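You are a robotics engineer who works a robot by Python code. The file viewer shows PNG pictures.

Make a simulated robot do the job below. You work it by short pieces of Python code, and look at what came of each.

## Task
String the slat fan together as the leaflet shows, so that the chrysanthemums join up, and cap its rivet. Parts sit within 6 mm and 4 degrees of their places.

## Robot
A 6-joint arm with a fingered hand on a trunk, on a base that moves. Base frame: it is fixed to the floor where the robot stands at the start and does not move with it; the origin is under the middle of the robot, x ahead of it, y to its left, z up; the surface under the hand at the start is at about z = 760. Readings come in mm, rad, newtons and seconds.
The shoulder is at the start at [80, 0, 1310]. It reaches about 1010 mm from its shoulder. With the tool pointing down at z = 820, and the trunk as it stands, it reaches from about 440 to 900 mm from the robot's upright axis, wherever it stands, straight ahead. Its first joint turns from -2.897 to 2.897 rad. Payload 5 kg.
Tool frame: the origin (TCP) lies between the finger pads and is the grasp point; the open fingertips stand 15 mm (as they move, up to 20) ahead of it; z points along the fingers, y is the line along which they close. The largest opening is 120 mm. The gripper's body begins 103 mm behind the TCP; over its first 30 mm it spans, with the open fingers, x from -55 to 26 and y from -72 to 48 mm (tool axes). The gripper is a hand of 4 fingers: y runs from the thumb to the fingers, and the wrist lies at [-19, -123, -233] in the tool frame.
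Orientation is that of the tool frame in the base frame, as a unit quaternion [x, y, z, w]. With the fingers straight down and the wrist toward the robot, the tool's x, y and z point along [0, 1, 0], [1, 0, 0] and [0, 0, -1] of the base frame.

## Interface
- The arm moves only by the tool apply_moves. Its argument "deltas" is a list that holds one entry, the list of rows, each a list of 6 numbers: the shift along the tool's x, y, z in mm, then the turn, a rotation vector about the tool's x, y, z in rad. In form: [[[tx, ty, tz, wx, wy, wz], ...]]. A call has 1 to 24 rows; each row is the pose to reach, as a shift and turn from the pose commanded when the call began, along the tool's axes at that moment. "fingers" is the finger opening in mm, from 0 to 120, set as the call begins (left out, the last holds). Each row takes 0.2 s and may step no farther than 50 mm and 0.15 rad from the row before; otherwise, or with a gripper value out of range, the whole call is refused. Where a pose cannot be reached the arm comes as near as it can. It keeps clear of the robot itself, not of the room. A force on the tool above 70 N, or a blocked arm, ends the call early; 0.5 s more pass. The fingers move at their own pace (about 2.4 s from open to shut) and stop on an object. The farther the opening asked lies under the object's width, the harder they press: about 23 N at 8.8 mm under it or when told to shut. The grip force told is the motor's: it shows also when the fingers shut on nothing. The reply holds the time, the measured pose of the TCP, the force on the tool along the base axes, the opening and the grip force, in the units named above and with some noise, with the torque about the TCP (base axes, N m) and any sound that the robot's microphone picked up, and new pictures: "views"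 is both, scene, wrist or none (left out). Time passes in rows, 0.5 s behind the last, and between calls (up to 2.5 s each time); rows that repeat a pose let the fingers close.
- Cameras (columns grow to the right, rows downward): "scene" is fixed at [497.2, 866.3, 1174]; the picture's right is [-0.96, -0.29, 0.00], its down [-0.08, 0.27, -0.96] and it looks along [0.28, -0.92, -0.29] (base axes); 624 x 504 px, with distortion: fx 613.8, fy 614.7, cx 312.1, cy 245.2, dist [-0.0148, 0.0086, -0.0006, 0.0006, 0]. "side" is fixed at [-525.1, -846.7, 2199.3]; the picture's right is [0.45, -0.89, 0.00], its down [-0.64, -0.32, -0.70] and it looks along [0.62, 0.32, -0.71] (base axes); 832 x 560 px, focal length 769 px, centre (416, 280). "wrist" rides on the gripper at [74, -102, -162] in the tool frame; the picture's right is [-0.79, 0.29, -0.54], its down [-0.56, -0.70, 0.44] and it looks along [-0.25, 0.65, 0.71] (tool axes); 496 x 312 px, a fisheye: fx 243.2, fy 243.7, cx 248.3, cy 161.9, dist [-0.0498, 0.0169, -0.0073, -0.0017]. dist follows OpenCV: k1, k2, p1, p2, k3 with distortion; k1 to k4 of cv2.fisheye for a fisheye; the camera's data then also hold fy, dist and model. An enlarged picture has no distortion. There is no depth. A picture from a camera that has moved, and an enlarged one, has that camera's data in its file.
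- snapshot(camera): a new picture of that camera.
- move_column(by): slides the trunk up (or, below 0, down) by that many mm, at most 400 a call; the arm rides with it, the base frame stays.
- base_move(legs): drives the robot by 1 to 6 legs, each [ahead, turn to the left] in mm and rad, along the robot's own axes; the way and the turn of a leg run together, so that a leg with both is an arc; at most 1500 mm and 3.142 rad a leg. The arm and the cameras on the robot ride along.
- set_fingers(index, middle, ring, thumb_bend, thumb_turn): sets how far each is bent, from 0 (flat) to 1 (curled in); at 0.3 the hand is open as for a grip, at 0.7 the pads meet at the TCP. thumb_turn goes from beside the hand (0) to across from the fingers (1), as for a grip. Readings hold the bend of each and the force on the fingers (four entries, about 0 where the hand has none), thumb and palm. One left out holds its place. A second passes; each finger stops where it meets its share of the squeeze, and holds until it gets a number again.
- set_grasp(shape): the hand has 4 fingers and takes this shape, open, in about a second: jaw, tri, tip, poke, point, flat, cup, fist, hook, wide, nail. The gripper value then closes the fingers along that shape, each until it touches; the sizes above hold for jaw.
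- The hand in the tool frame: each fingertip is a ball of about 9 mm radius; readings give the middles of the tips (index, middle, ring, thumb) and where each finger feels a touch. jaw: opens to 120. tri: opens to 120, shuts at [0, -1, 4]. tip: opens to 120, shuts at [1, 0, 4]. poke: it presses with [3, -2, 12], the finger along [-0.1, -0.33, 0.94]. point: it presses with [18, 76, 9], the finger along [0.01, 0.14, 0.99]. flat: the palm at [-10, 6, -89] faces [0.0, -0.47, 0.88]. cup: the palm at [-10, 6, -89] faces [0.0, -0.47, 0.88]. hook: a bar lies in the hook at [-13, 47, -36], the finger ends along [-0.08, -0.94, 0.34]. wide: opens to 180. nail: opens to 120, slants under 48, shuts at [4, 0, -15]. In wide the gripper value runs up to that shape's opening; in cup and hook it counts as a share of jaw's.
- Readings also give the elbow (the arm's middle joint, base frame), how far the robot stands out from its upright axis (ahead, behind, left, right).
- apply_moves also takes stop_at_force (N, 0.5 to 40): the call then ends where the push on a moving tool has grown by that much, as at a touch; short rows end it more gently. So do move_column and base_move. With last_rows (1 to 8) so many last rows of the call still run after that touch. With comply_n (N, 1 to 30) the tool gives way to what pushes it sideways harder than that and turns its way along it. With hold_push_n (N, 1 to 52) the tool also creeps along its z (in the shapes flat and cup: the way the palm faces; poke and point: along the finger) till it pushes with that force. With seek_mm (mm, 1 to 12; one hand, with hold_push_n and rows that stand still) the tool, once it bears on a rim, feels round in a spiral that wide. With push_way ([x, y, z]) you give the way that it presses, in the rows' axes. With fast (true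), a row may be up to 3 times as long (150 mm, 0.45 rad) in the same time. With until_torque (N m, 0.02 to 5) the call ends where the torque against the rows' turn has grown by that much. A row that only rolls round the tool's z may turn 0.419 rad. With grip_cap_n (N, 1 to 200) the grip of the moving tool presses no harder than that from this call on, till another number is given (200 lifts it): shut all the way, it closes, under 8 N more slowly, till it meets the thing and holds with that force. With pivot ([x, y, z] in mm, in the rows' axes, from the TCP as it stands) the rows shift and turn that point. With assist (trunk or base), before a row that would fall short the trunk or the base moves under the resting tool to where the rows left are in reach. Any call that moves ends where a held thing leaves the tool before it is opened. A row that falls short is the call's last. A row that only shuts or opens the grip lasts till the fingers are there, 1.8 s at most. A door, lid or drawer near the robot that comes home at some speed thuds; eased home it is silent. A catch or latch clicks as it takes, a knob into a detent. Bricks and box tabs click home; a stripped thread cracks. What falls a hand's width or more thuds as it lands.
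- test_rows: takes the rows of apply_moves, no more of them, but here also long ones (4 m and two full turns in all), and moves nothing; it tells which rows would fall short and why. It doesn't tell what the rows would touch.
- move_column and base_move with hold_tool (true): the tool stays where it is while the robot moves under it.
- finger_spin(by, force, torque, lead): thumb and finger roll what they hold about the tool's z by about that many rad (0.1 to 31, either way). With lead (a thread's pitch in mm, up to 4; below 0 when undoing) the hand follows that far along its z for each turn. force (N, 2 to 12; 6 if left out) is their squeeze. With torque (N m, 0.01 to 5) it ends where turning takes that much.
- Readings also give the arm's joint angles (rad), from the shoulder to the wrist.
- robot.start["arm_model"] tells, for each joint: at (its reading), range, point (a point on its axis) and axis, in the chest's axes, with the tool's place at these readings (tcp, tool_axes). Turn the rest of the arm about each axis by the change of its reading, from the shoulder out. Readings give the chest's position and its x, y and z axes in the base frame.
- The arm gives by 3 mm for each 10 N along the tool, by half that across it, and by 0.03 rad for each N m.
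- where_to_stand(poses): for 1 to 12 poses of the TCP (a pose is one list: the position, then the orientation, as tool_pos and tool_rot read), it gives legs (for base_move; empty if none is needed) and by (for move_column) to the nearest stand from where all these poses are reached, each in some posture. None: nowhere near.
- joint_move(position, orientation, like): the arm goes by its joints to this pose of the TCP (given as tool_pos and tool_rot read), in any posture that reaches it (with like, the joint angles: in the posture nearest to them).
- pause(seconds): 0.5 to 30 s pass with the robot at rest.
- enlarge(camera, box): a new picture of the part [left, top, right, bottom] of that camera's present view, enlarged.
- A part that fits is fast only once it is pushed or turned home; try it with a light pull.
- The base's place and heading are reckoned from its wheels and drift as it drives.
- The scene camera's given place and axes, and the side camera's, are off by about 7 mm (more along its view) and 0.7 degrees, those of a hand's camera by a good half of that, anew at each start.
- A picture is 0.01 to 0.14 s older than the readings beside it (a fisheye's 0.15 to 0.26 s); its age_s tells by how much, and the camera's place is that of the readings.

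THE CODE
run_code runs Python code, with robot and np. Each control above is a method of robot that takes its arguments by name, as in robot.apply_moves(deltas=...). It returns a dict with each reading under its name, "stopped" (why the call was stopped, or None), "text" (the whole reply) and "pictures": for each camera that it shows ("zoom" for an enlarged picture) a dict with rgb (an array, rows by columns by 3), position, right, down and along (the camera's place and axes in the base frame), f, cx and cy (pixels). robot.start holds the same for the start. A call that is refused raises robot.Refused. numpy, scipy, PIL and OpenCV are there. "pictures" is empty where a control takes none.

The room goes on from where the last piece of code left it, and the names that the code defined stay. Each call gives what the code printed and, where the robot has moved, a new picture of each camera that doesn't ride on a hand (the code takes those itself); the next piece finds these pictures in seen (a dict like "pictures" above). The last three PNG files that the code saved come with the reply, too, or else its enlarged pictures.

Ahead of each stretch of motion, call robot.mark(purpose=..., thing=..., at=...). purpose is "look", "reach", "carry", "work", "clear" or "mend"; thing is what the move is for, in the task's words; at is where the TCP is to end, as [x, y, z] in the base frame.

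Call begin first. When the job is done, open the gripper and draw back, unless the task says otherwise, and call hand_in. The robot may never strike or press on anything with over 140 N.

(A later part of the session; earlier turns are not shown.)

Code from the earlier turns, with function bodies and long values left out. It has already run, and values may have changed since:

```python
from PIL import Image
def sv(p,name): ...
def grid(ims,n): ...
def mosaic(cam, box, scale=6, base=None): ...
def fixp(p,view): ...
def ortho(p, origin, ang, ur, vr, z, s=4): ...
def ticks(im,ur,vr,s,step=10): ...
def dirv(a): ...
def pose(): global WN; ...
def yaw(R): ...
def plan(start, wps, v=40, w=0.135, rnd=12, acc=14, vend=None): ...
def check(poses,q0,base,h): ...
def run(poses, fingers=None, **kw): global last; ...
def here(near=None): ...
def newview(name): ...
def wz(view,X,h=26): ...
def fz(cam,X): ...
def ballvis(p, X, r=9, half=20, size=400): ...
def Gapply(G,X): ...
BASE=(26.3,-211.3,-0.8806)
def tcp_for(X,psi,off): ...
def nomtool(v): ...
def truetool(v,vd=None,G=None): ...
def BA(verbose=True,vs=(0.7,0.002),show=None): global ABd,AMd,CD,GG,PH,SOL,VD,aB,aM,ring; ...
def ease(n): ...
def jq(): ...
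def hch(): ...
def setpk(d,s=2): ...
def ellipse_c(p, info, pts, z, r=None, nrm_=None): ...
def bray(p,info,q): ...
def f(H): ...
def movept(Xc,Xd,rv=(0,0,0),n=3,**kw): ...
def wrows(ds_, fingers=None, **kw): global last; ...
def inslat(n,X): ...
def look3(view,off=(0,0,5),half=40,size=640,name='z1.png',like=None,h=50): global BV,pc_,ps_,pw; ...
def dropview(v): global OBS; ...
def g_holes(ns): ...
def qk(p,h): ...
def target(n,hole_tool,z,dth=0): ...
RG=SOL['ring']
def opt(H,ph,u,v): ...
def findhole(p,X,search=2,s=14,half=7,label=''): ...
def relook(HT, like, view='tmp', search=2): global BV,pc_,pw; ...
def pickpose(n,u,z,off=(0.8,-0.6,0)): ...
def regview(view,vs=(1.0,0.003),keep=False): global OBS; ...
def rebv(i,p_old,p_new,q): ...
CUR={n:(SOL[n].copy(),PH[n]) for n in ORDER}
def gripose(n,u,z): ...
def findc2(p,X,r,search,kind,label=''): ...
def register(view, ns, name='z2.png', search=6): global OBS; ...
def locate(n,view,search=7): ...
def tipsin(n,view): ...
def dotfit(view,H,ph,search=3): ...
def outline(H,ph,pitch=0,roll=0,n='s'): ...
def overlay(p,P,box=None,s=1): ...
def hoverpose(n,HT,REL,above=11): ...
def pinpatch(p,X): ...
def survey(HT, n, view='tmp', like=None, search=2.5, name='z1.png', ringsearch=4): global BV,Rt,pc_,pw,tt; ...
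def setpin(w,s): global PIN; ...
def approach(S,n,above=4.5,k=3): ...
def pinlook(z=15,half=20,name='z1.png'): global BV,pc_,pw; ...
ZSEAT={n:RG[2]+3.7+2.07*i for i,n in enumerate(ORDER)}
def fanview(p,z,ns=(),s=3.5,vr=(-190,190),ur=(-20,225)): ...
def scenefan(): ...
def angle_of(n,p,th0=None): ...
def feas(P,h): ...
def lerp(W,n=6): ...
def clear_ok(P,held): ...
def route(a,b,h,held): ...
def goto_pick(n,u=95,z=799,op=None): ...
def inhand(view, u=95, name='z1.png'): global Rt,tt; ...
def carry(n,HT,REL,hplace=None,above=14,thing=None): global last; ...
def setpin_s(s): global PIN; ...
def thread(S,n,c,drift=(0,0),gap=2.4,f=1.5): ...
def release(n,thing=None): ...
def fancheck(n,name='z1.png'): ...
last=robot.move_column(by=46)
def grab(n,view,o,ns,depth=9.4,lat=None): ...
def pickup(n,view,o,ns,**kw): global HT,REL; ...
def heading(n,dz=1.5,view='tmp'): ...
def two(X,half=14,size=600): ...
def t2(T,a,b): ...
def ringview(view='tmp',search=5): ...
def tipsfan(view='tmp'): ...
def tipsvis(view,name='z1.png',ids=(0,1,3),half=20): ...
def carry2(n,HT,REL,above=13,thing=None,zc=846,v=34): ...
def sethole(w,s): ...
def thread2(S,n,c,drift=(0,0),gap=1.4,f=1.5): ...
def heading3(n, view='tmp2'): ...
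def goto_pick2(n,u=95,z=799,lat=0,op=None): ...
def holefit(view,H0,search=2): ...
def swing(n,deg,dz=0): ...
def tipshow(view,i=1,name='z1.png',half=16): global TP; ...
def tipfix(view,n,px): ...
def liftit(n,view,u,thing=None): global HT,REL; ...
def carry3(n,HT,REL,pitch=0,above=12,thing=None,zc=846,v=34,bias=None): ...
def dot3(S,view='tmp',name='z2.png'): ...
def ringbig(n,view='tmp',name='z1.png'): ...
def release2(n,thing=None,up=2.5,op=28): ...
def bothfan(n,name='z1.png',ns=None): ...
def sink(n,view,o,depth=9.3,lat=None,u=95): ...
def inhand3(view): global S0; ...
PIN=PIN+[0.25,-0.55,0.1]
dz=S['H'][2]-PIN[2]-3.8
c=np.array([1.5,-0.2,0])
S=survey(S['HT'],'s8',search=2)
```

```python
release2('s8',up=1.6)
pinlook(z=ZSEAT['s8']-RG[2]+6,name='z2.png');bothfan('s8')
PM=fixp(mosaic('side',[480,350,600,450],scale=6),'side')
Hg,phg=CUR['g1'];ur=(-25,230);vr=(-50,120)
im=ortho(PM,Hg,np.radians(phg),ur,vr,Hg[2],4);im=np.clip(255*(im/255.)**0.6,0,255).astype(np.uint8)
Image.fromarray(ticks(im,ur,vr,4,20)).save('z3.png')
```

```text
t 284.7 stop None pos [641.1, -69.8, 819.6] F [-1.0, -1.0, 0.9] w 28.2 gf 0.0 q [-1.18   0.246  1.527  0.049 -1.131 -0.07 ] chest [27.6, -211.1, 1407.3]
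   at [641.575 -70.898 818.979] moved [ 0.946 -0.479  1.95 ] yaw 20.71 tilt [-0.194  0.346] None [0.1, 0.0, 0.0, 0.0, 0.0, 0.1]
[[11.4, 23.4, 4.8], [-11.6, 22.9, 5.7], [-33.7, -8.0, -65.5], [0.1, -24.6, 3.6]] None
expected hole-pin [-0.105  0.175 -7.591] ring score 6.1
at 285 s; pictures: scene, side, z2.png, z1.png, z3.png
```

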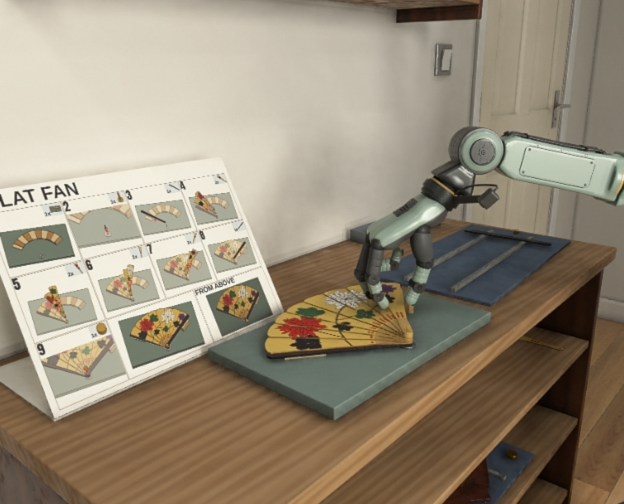

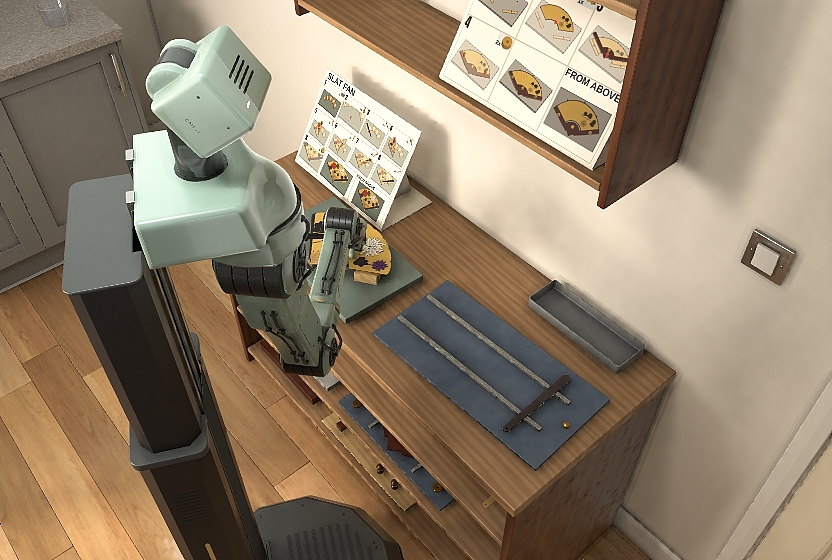

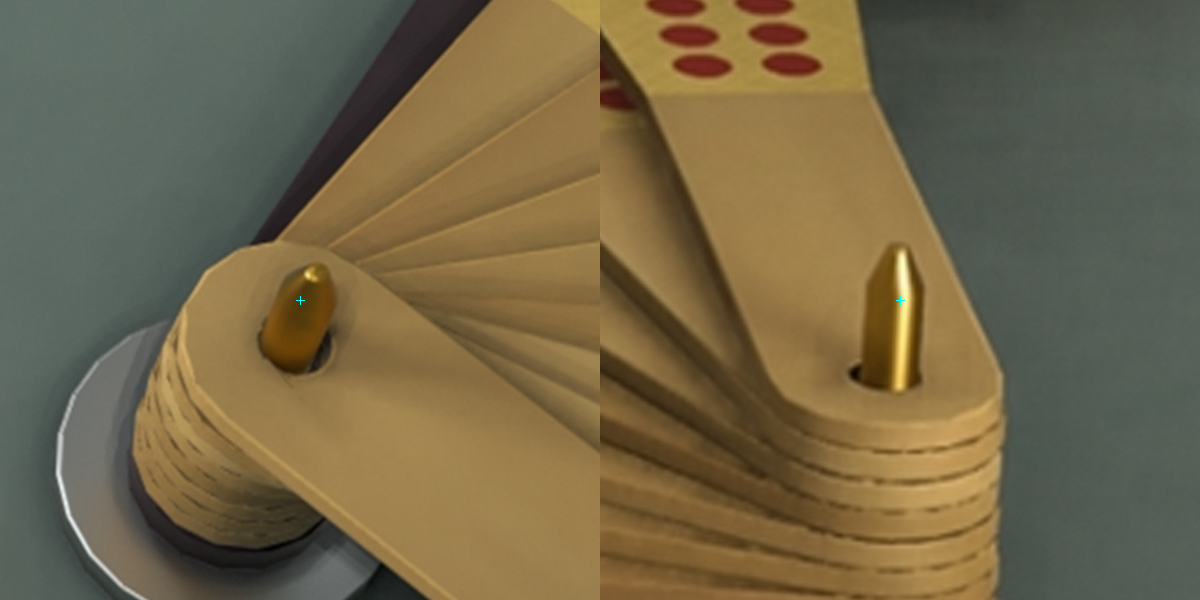

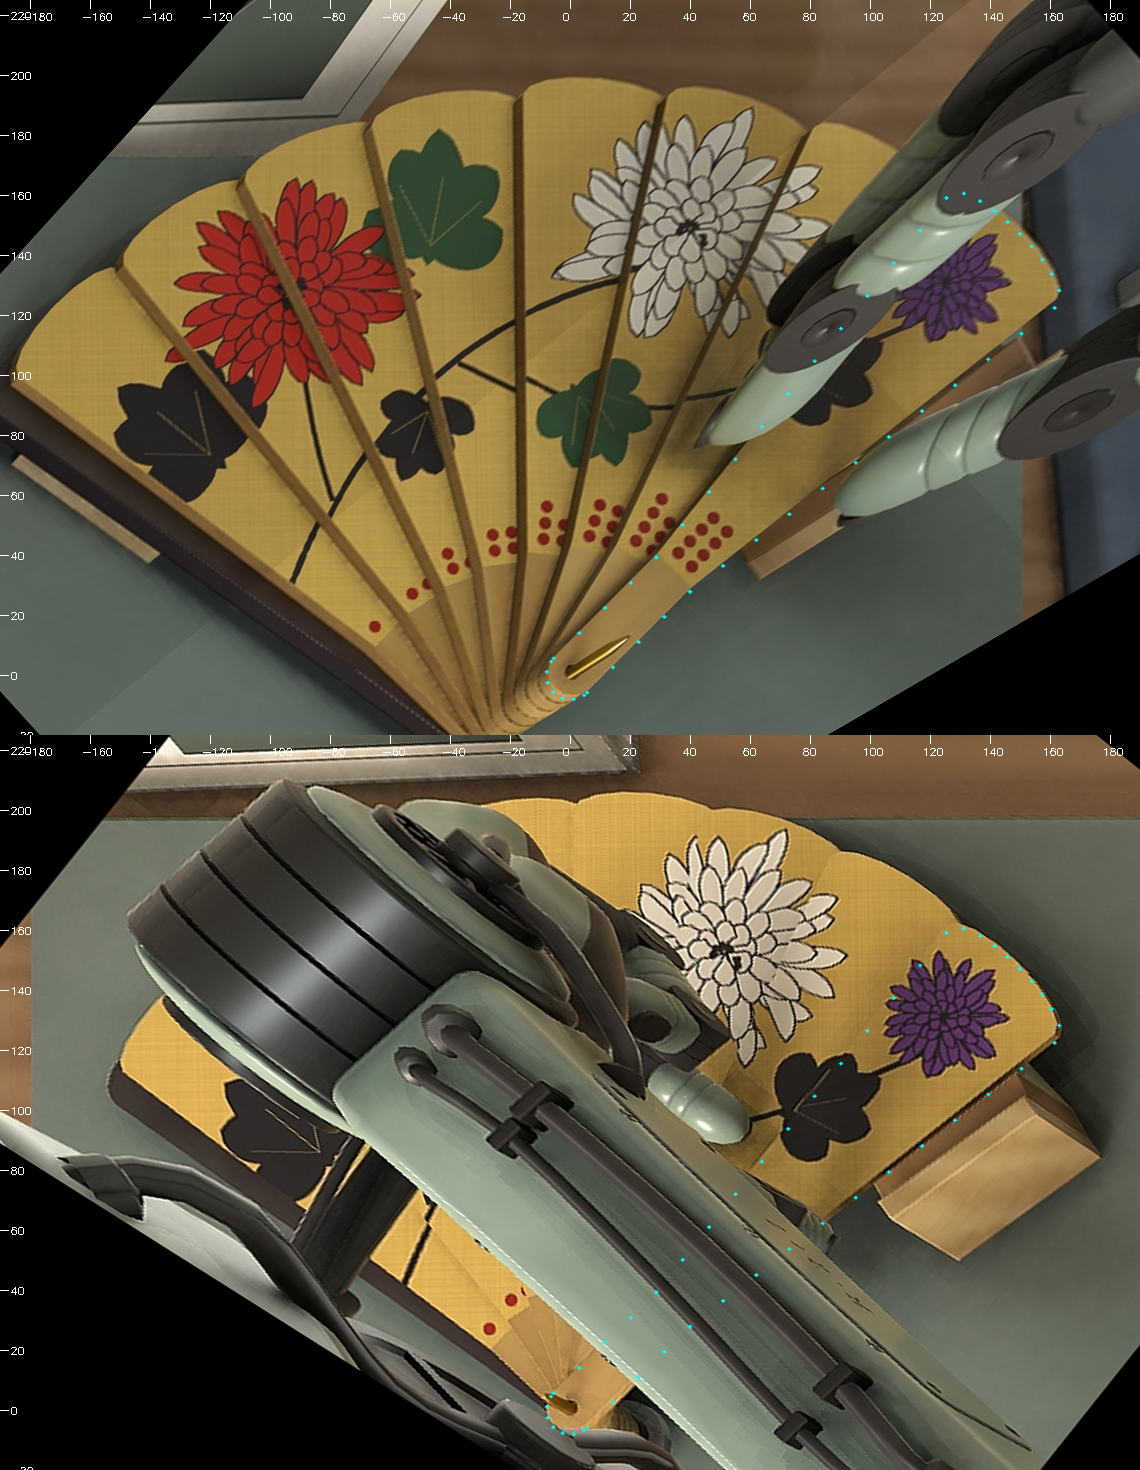

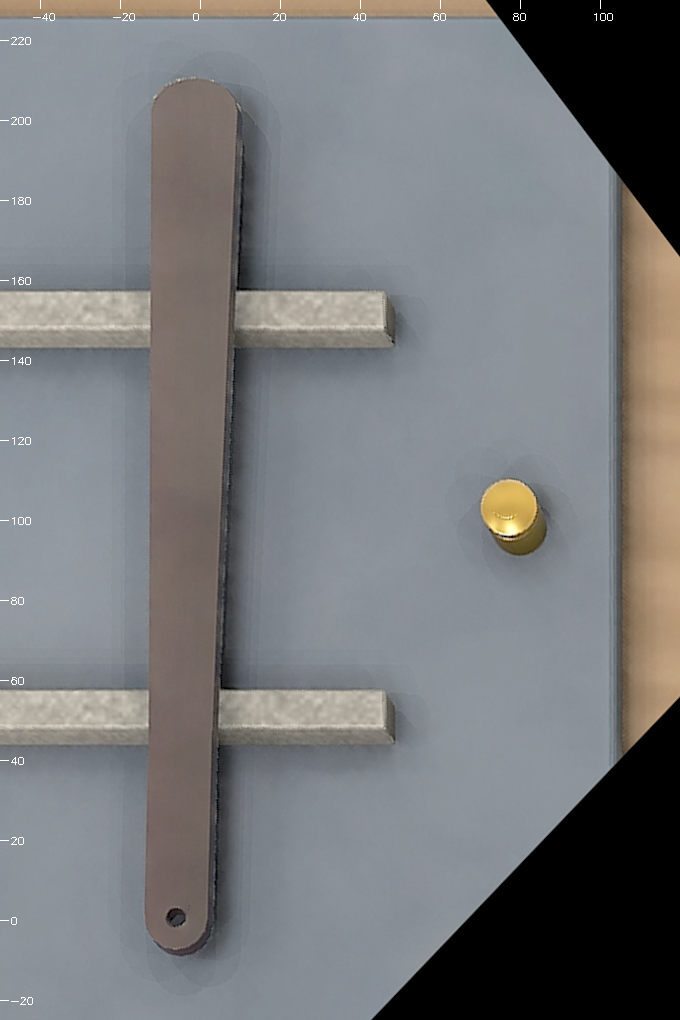

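```python
H0=opt(Hg,phg,0.7,-6.0)
Hn,v1,s1=findc2(fz('side',H0),H0,2.42,1.5,'dark','g1');print(Hn-H0,s1)
Far=opt(Hg,phg,202,-1.2);d=Far-Hn;phn=np.degrees(np.arctan2(d[1],d[0]));print(phn)
CUR['g1']=(Hn,phn)
UG=104
g=tcp_for(np.r_[opt(Hn,phn,UG,0)[:2],801],phn+90+0.5,(0,-0.3,0));h0=here()
a=np.r_[h0[:2],h0[2]+26,h0[3]]
via=route(a,g+[0,0,14,0],hch(),False);print('via',via)
ps=plan(h0,[a]+via+[g+[0,0,14,0],g],rnd=12);c=check(ps,jq(),BASE,hch());print(len(ps),c);print(qk(g-[0,0,14,0],hch()))
print(np.round(ps,1))
```

```text
[0.092 0.119 0.   ] 7.403180691898608
-23.276725527683883
via []
19 {'margin': np.float64(0.13), 'elbow': np.float64(0.83), 'err': np.float64(0.0001), 'q': array([ 0.09 ,  0.644,  0.   ,  0.831,  0.549, -1.822, -2.1  ])}
[0.56 1.78]
[[ 641.6  -70.9  829.    20.7]
 [ 637.8  -82.6  844.3   21.6]
 [ 626.4 -117.4  842.6   24.4]
 [ 614.4 -154.4  840.7   27.4]
 [ 602.4 -191.4  838.8   30.3]
 [ 590.3 -228.4  836.9   33.2]
 [ 578.3 -265.3  835.    36.2]
 [ 566.2 -302.3  833.1   39.1]
 [ 554.2 -339.3  831.2   42.1]
 [ 542.2 -376.2  829.3   45. ]
 [ 530.1 -413.2  827.4   47.9]
 [ 518.1 -450.2  825.5   50.9]
 [ 506.1 -487.1  823.6   53.8]
 [ 494.  -524.1  821.7   56.8]
 [ 482.  -561.1  819.8   59.7]
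 [ 470.  -598.   817.9   62.6]
 [ 458.6 -632.9  816.2   65.4]
 [ 451.6 -654.4  810.9   67.1]
 [ 451.2 -655.6  801.    67.2]]
at 285 s; pictures: 1406_zoom.png
```

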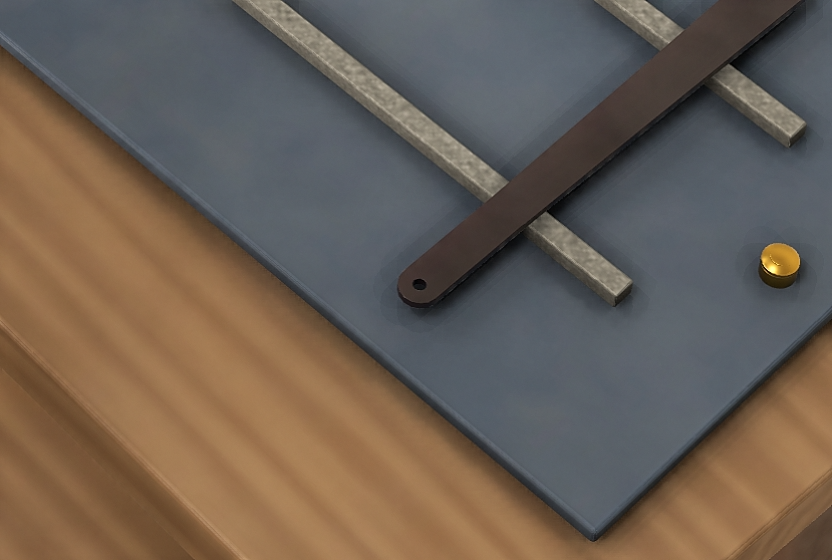

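```python
g=tcp_for(np.r_[opt(Hn,phn,UG,0)[:2],803.5],phn+90+0.5,(0,-0.3,0))
a=np.r_[h0[:2],h0[2]+28,h0[3]]
ps=plan(h0,[a,g+[0,0,14,0],g],rnd=12)
robot.mark(purpose='reach',thing='last guard',at=[float(g[0]),float(g[1]),790.])
run(ps,fingers=21)
fancheck('s8','z3.png')
def tipsg(view):
    Rt,tt=truetool(view);H,ph_=CUR['g1'];out=[]
    for i in(0,1,3):
        d=tt+Rt@np.array(last['fingertips'][i])-H;out.append([d@dirv(ph_),d@dirv(ph_-90),d[2]])
    out=np.array(out);hw=np.interp(out[:,0],[0,48,202],[8,8,10.9])
    print('tips u,v,z',out.round(1).tolist(),'beyond edge',(np.abs(out[:,1])-hw).round(1),'yaw rel %.1f'%(((yaw(Rt)-ph_-90+180)%360)-180),'tcp z over top %.1f'%(tt[2]-H[2]))
    return out
register('w28',['g1']);o=tipsg('w28');tipshow('w28',0)
```

```text
t 289.1 stop None pos [450.2, -656.9, 805.6] F [-0.9, -0.6, 0.1] w 19.9 gf 0.1 q [ 0.091  0.635  0.864  0.55  -1.84  -2.089] chest [27.3, -211.1, 1407.3]
   at [ 450.296 -655.532  807.372] yaw 67.07 tilt [ 0.066 -0.211]
Traceback (most recent call last):
  File "code162", line 14, in <module>
    register('w28',['g1']);o=tipsg('w28');tipshow('w28',0)
    ~~~~~~~~^^^^^^^^^^^^^^
  File "code74", line 17, in register
    regview(view,keep=(stage==0))
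    ~~~~~~~^^^^^^^^^^^^^^^^^^^^^^
  File "code66", line 10, in regview
    print(view,'reg',s.x,'res max %.1f'%np.abs(s.fun[:-6]).max())
                                        ~~~~~~~~~~~~~~~~~~~~~~^^
ValueError: zero-size array to reduction operation maximum which has no identity
at 289 s; pictures: scene, side, z3.png
```

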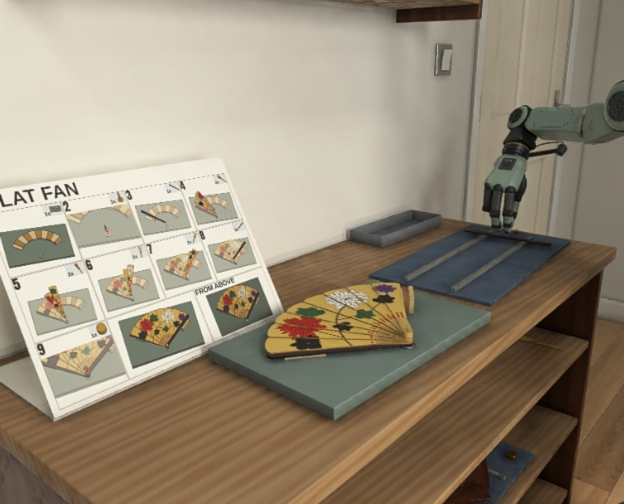

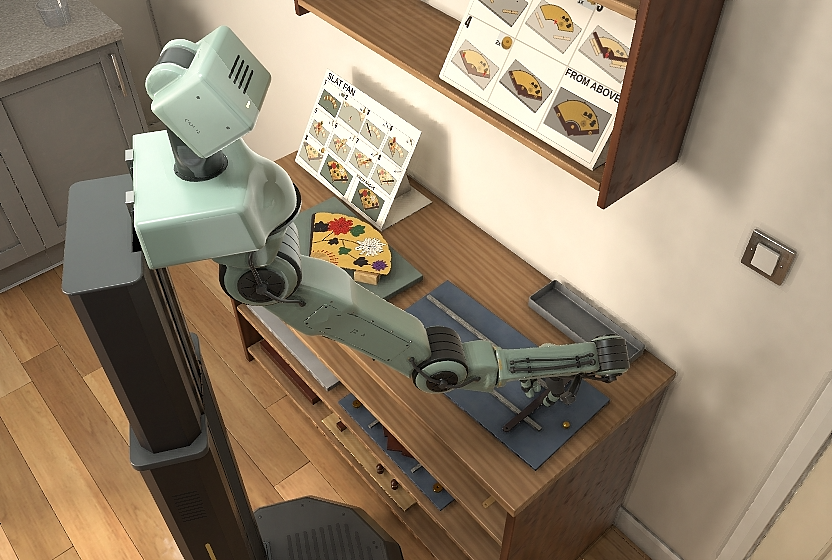

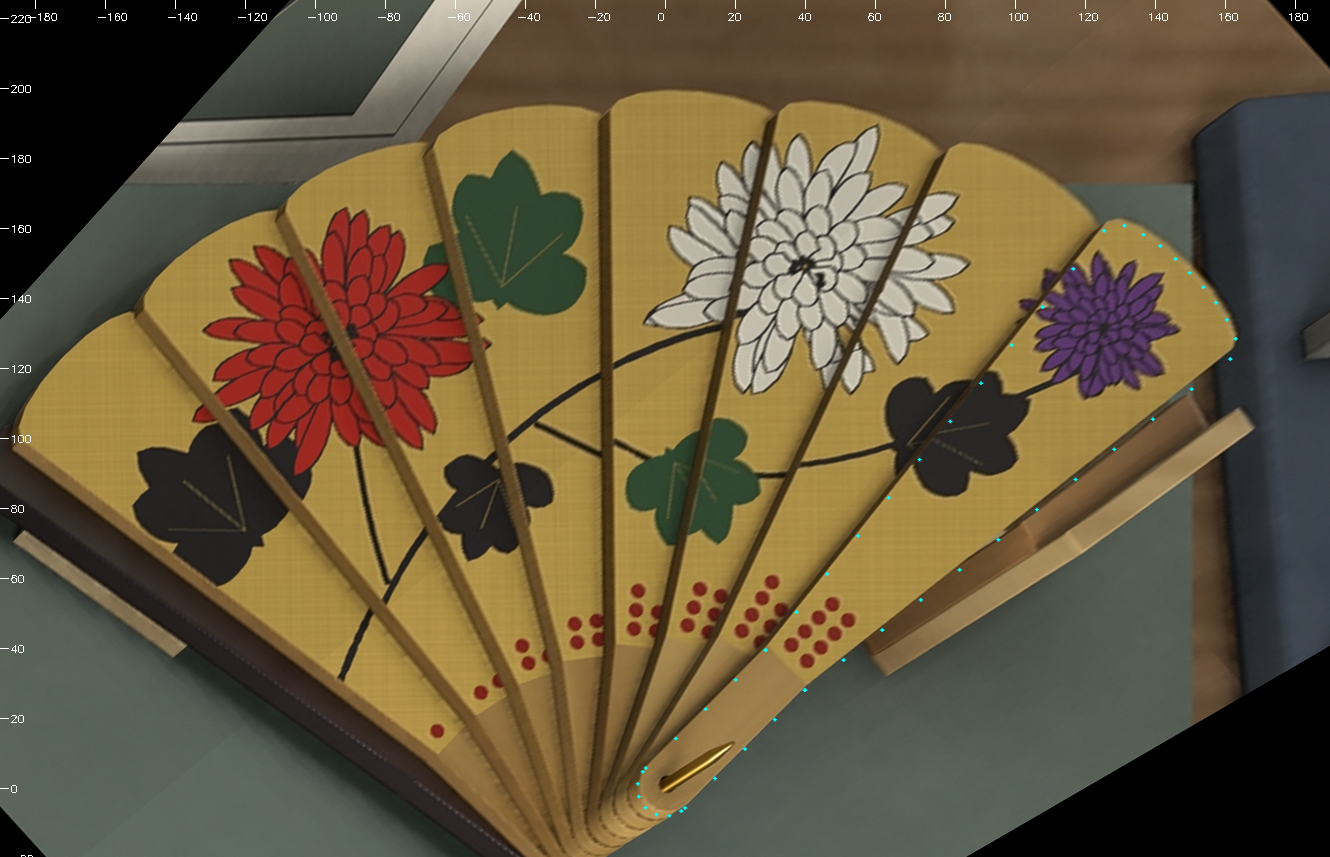

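```python
dropview('w28');newview('w28');VD['w28']=np.zeros(6)
def gam(im,g=0.6): return np.clip(255*(im/255.)**g,0,255).astype(np.uint8)
pA=wz('w28',Hn,26);bA=ballvis(pA,Hn,0,15,600)
Rt,tt=truetool('w28');X=tt+Rt@[0,0,15];pB=wz('w28',X,70)
Image.fromarray(grid([gam(bA[0]),gam(ballvis(pB,X,0,55,600)[0])],2)).save('z1.png')
Image.fromarray(WN['rgb']).save('z2.png')
```

```text
at 289 s; pictures: z1.png, z2.png
```

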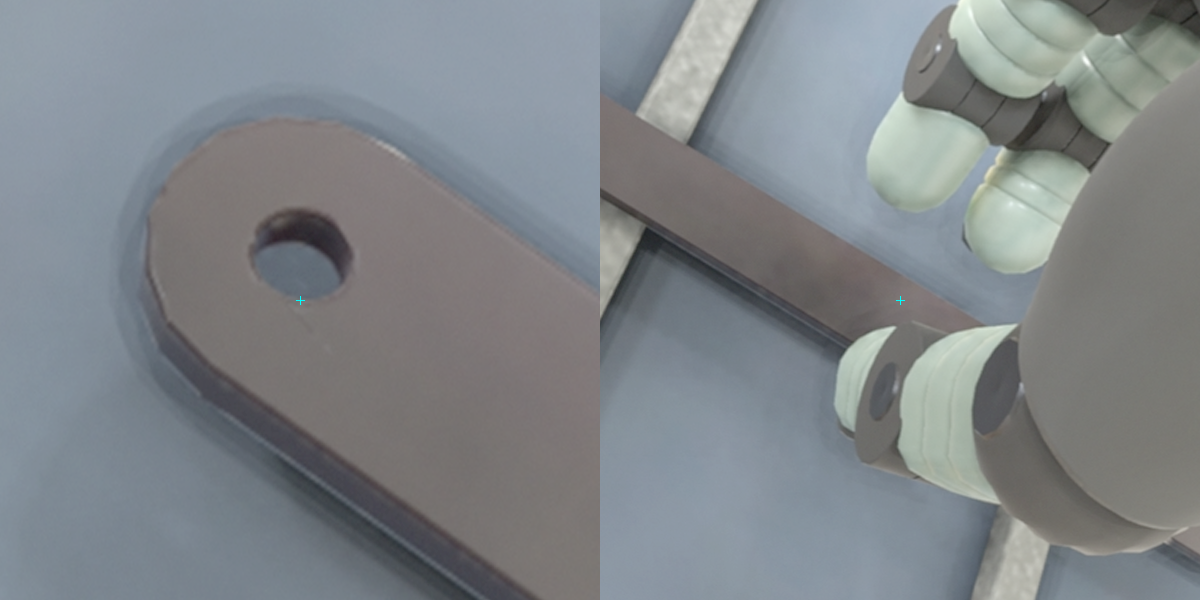

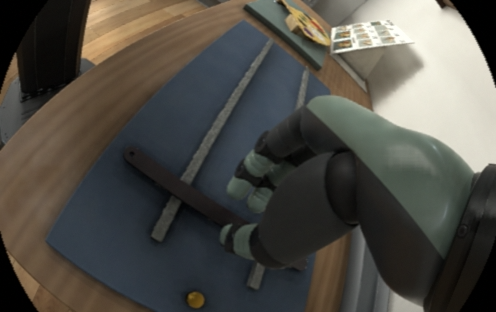

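```python
def reg1(view,search=5):
    dropview(view);newview(view);VD[view]=np.zeros(6);H=CUR['g1'][0]
    p=wz(view,H,26);Y,v,s=findhole(p,H,search,half=10);Y,v,s=findhole(p,Y,.6);VD[view][:3]+=H-Y;print('shift',H-Y,s)
    Image.fromarray(v).save('z2.png')
reg1('w28');o=tipsg('w28');tipshow('w28',0)
```

```text
shift [ 0.514 -2.623  0.   ] 9.380929459111277
tips u,v,z [[93.5, -18.4, 21.2], [115.2, -16.9, 23.5], [105.5, 22.4, 22.3]] beyond edge [ 9.5  7.6 13.4] yaw rel 0.3 tcp z over top 27.0
at 289 s; pictures: z2.png, z1.png
```

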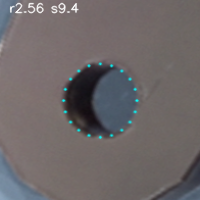

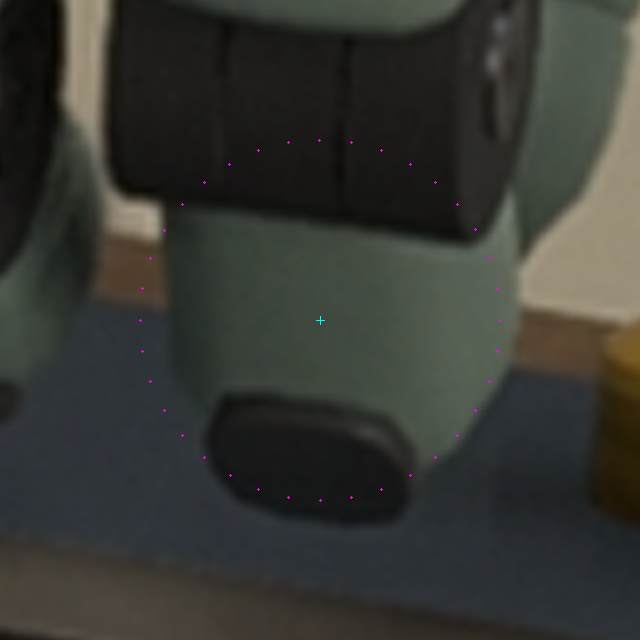

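```python
tipfix('w28','g1',(343,304));o=tipsg('w28')
d=-dirv(phn-90)*2.4;dz=16.0
wrows([d*.8+[0,0,-dz*.3],d+[0,0,-dz*.65],d+[0,0,-dz*.9],d+[0,0,-dz]],stop_at_force=4);print(last.get('touch'))
reg1('w29');o=tipsg('w29');tipshow('w29',0)
Rt,tt=truetool('w29');X=tt+Rt@[0,0,10]
Image.fromarray(grid([gam(ballvis(fz('side',X),X,0,45,700)[0]),gam(ballvis(wz('w29',X,50),X,0,45,700)[0])],2)).save('z3.png')
```

```text
slid -0.9266597465503355 reg [ 0.355 -3.044  0.81 ] side miss -0.945397011273798
tips u,v,z [[93.5, -17.9, 22.0], [115.2, -16.5, 24.3], [105.5, 22.9, 23.1]] beyond edge [ 9.1  7.2 13.8] yaw rel 0.3 tcp z over top 27.8
t 290.2 stop None pos [451.7, -652.8, 790.8] F [-0.1, -0.4, -0.2] w 19.9 gf 0.0 q [ 0.087  0.639  0.808  0.543 -1.792 -2.114] chest [27.5, -211.3, 1407.3]
   at [ 450.326 -652.371  791.542] moved [  0.03    3.161 -15.83 ] yaw 67.04 tilt [-0.113 -0.205] None [0.1, 0.0, 0.0, 0.1, 0.0, 0.0]
None
shift [ 0.817 -1.727  0.   ] 9.168285243681362
tips u,v,z [[92.2, -22.2, 5.4], [113.9, -20.8, 7.6], [104.1, 18.6, 6.5]] beyond edge [13.4 11.5  9.5] yaw rel 0.3 tcp z over top 11.2
at 290 s; pictures: scene, side, z2.png, z1.png, z3.png
```

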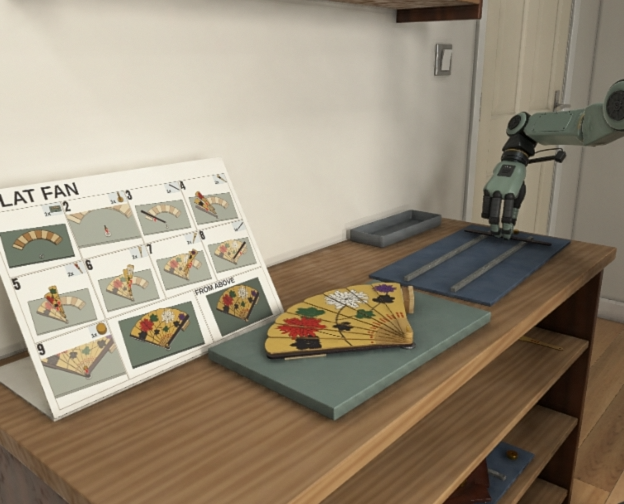

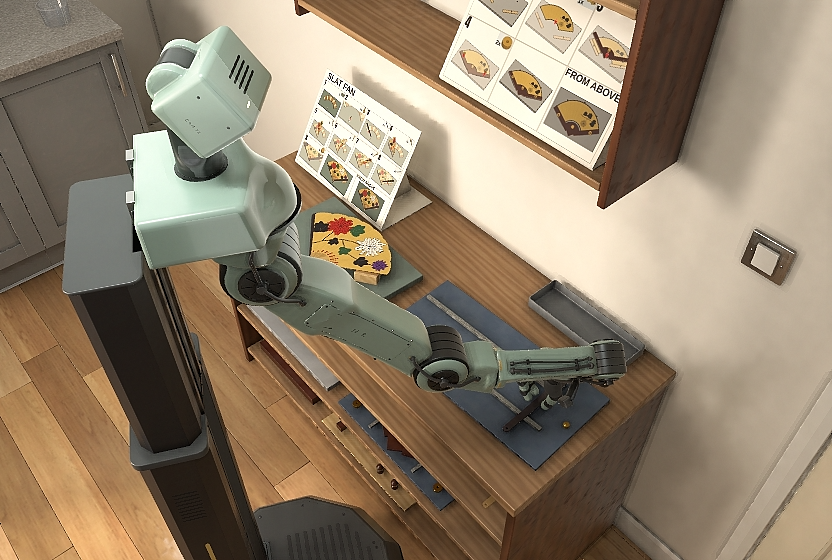

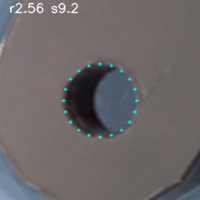

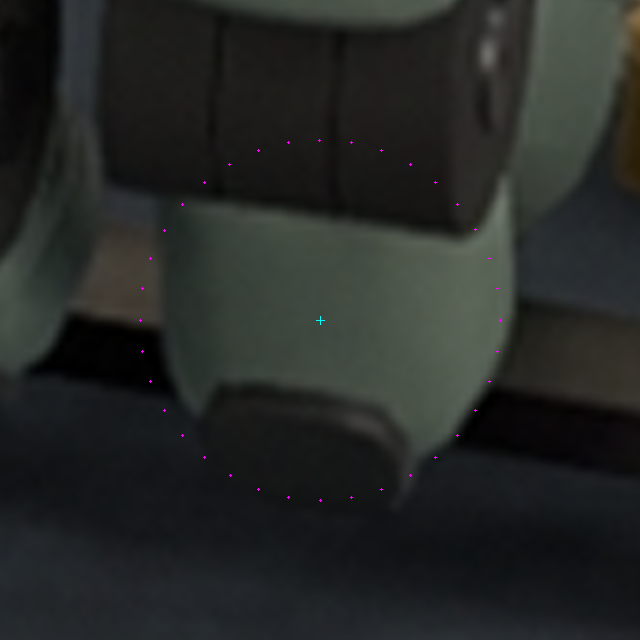

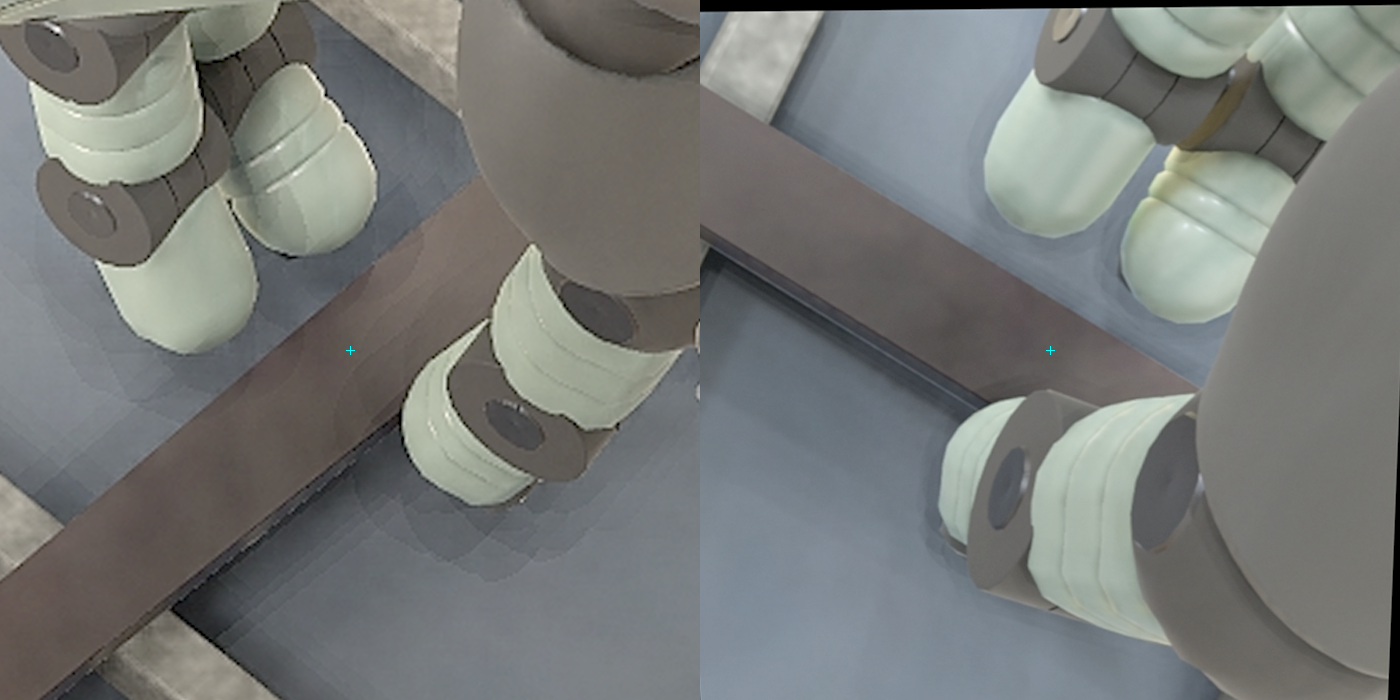

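```python
tipfix('w29','g1',(338,296));o=tipsg('w29')
d=dirv(phn-90)*0.3+[0,0,-2.2]
wrows([d]*6,fingers=0,grip_cap_n=9);print(last['fingertips'],last.get('touch'))
reg1('w30',3);VD['w30'][2]=VD['w29'][2]
Rt,tt=truetool('w30');X=tt+Rt@[0,0,10]
Image.fromarray(grid([gam(ballvis(fz('scene',X),X,0,35,700)[0]),gam(ballvis(wz('w30',X,50),X,0,45,700)[0])],2)).save('z3.png')
```

```text
slid -1.3276397836920946 reg [ 0.577 -2.35   1.148] side miss -0.5893813458558389
tips u,v,z [[92.2, -21.6, 6.5], [113.9, -20.1, 8.7], [104.2, 19.3, 7.6]] beyond edge [12.7 10.9 10.2] yaw rel 0.3 tcp z over top 12.3
t 291.6 stop None pos [452.0, -653.1, 791.0] F [-0.4, -0.1, 4.3] w 11.1 gf 4.5 q [ 0.087  0.641  0.806  0.543 -1.791 -2.114] chest [27.1, -210.9, 1407.4]
   at [ 450.654 -652.672  791.674] moved [ 0.328 -0.3    0.132] yaw 67.02 tilt [-0.041 -0.296] [-0.15, 0.18, 2.63] [1.3, 0.7, 0.1, 0.1, 3.1, 0.0]
[[10.8, 12.1, 4.0], [-11.2, 12.9, 3.1], [-33.6, -7.0, -72.2], [1.6, -8.6, 1.8]] [[10.7, 7.6, 10.9], [-10.5, 8.2, 10.3], None, [-0.1, -8.6, 10.5]]
shift [ 0.41  -3.603  0.   ] 9.331919824586244
at 292 s; pictures: scene, side, z2.png, z3.png
```

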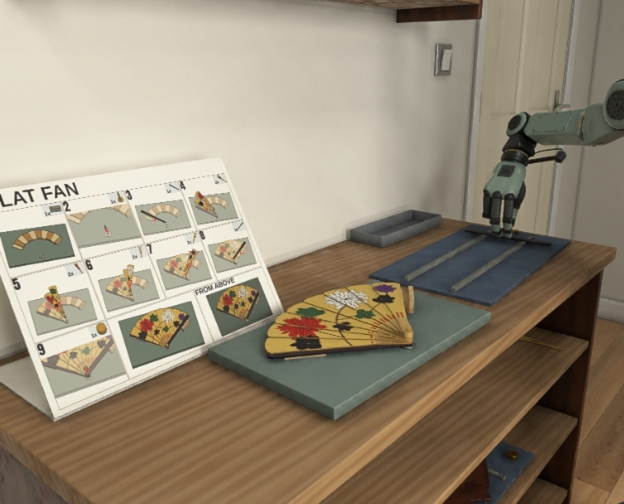

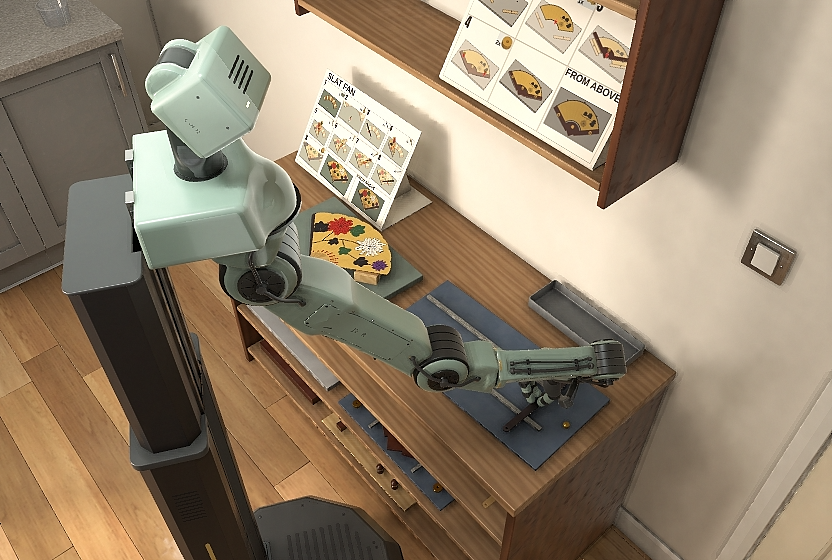

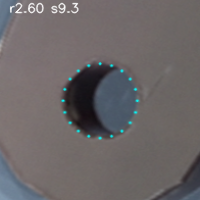

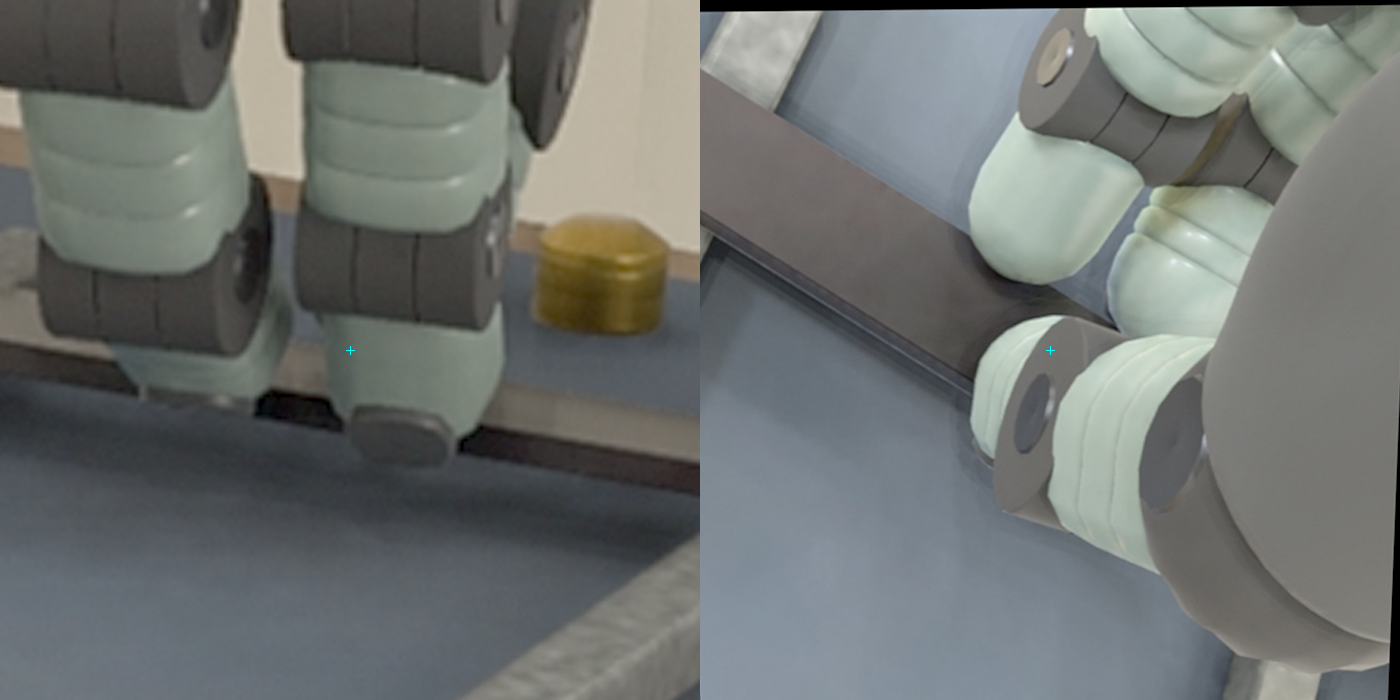

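```python
b=hoverpose('g2',[103,0,12],0,14)
robot.mark(purpose='carry',thing='last guard',at=[float(b[0]),float(b[1]),float(ZSEAT['g2']+12)])
wrows([(0,0,1.2),(0,0,3),(0,0,6),(0,0,10),(0,0,14),(0,0,16)]);print(last.get('touch'),last['fingertips'])
dropview('tmp');newview('tmp');VD['tmp']=VD['w29'].copy();Rt,tt=truetool('tmp');X=tt+Rt@[0,0,10]
sv(fz('scene',tt+[0,0,-10]),'z3.png')
Image.fromarray(grid([gam(ballvis(fz('scene',X),X,0,35,700)[0]),gam(ballvis(wz('tmp',X,50),X,0,45,700)[0])],2)).save('z1.png')
```

```text
t 293.3 stop None pos [451.0, -654.4, 804.2] F [-1.2, 0.3, -0.4] w 7.3 gf 9.0 q [ 0.087  0.627  0.873  0.55  -1.836 -2.084] chest [27.5, -211.3, 1407.3]
   at [ 451.917 -652.166  804.753] moved [ 1.263  0.506 13.078] yaw 66.98 tilt [ 0.035 -0.265] None [0.0, 2.3, 0.1, 0.1, 2.3, 0.0]
[None, [-5.2, 10.8, 14.0], None, [-6.6, -8.9, 11.5]] [[10.9, 8.5, 3.2], [-12.4, 12.9, 3.7], [-33.3, -5.6, -77.2], [1.2, -6.3, 1.8]]
at 293 s; pictures: scene, side, z3.png, z1.png
```

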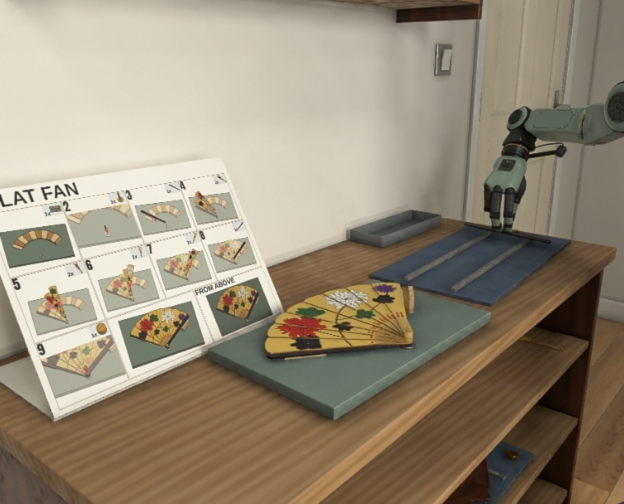

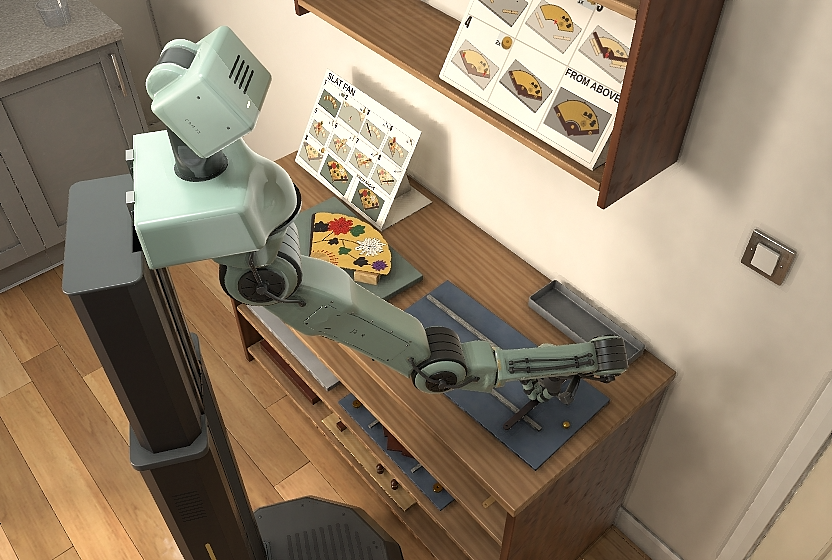

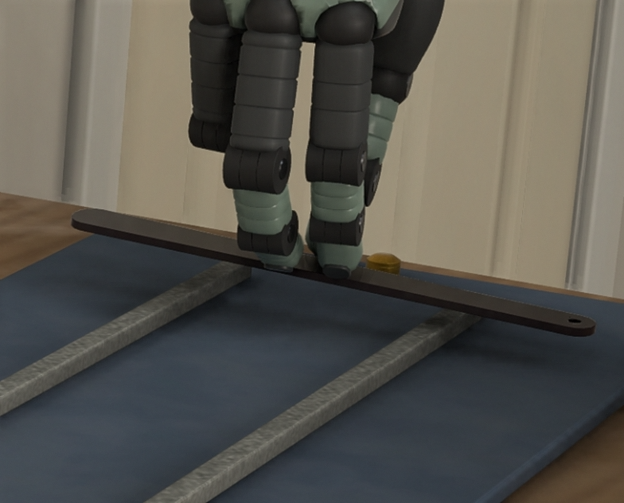

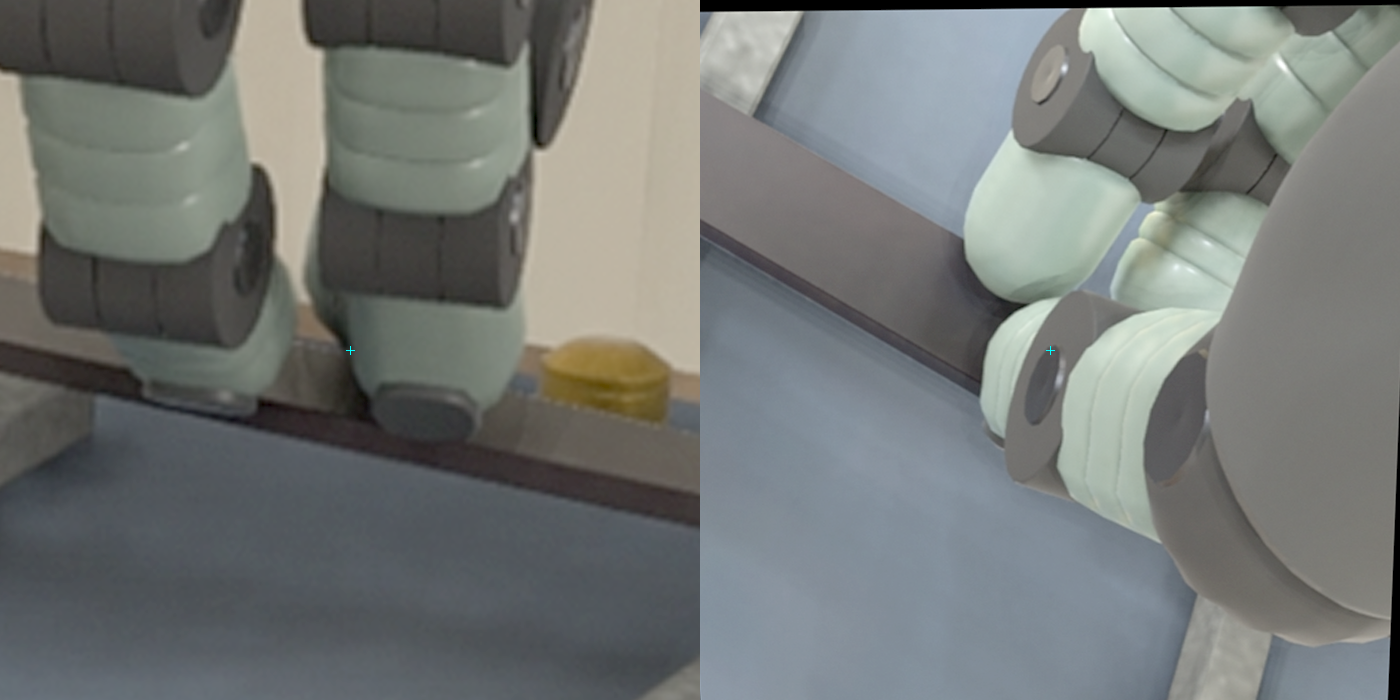

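```python
X=tt+Rt@[103,0,17];pA=wz('tmp',X,30);pS=fz('scene',X);pD=fz('side',X)
BB=[ballvis(p,X,0,18,600) for p in(pA,pS,pD)]
X2=tt+Rt@[-100,0,8];pS2=fz('scene',X2);pD2=fz('side',X2);BB2=[ballvis(p,X2,0,25,600) for p in(pS2,pD2)]
Image.fromarray(grid([gam(b[0]) for b in BB+BB2]+[BB[0][0]*0],3)).save('z1.png')
```

```text
at 293 s; pictures: z1.png
```

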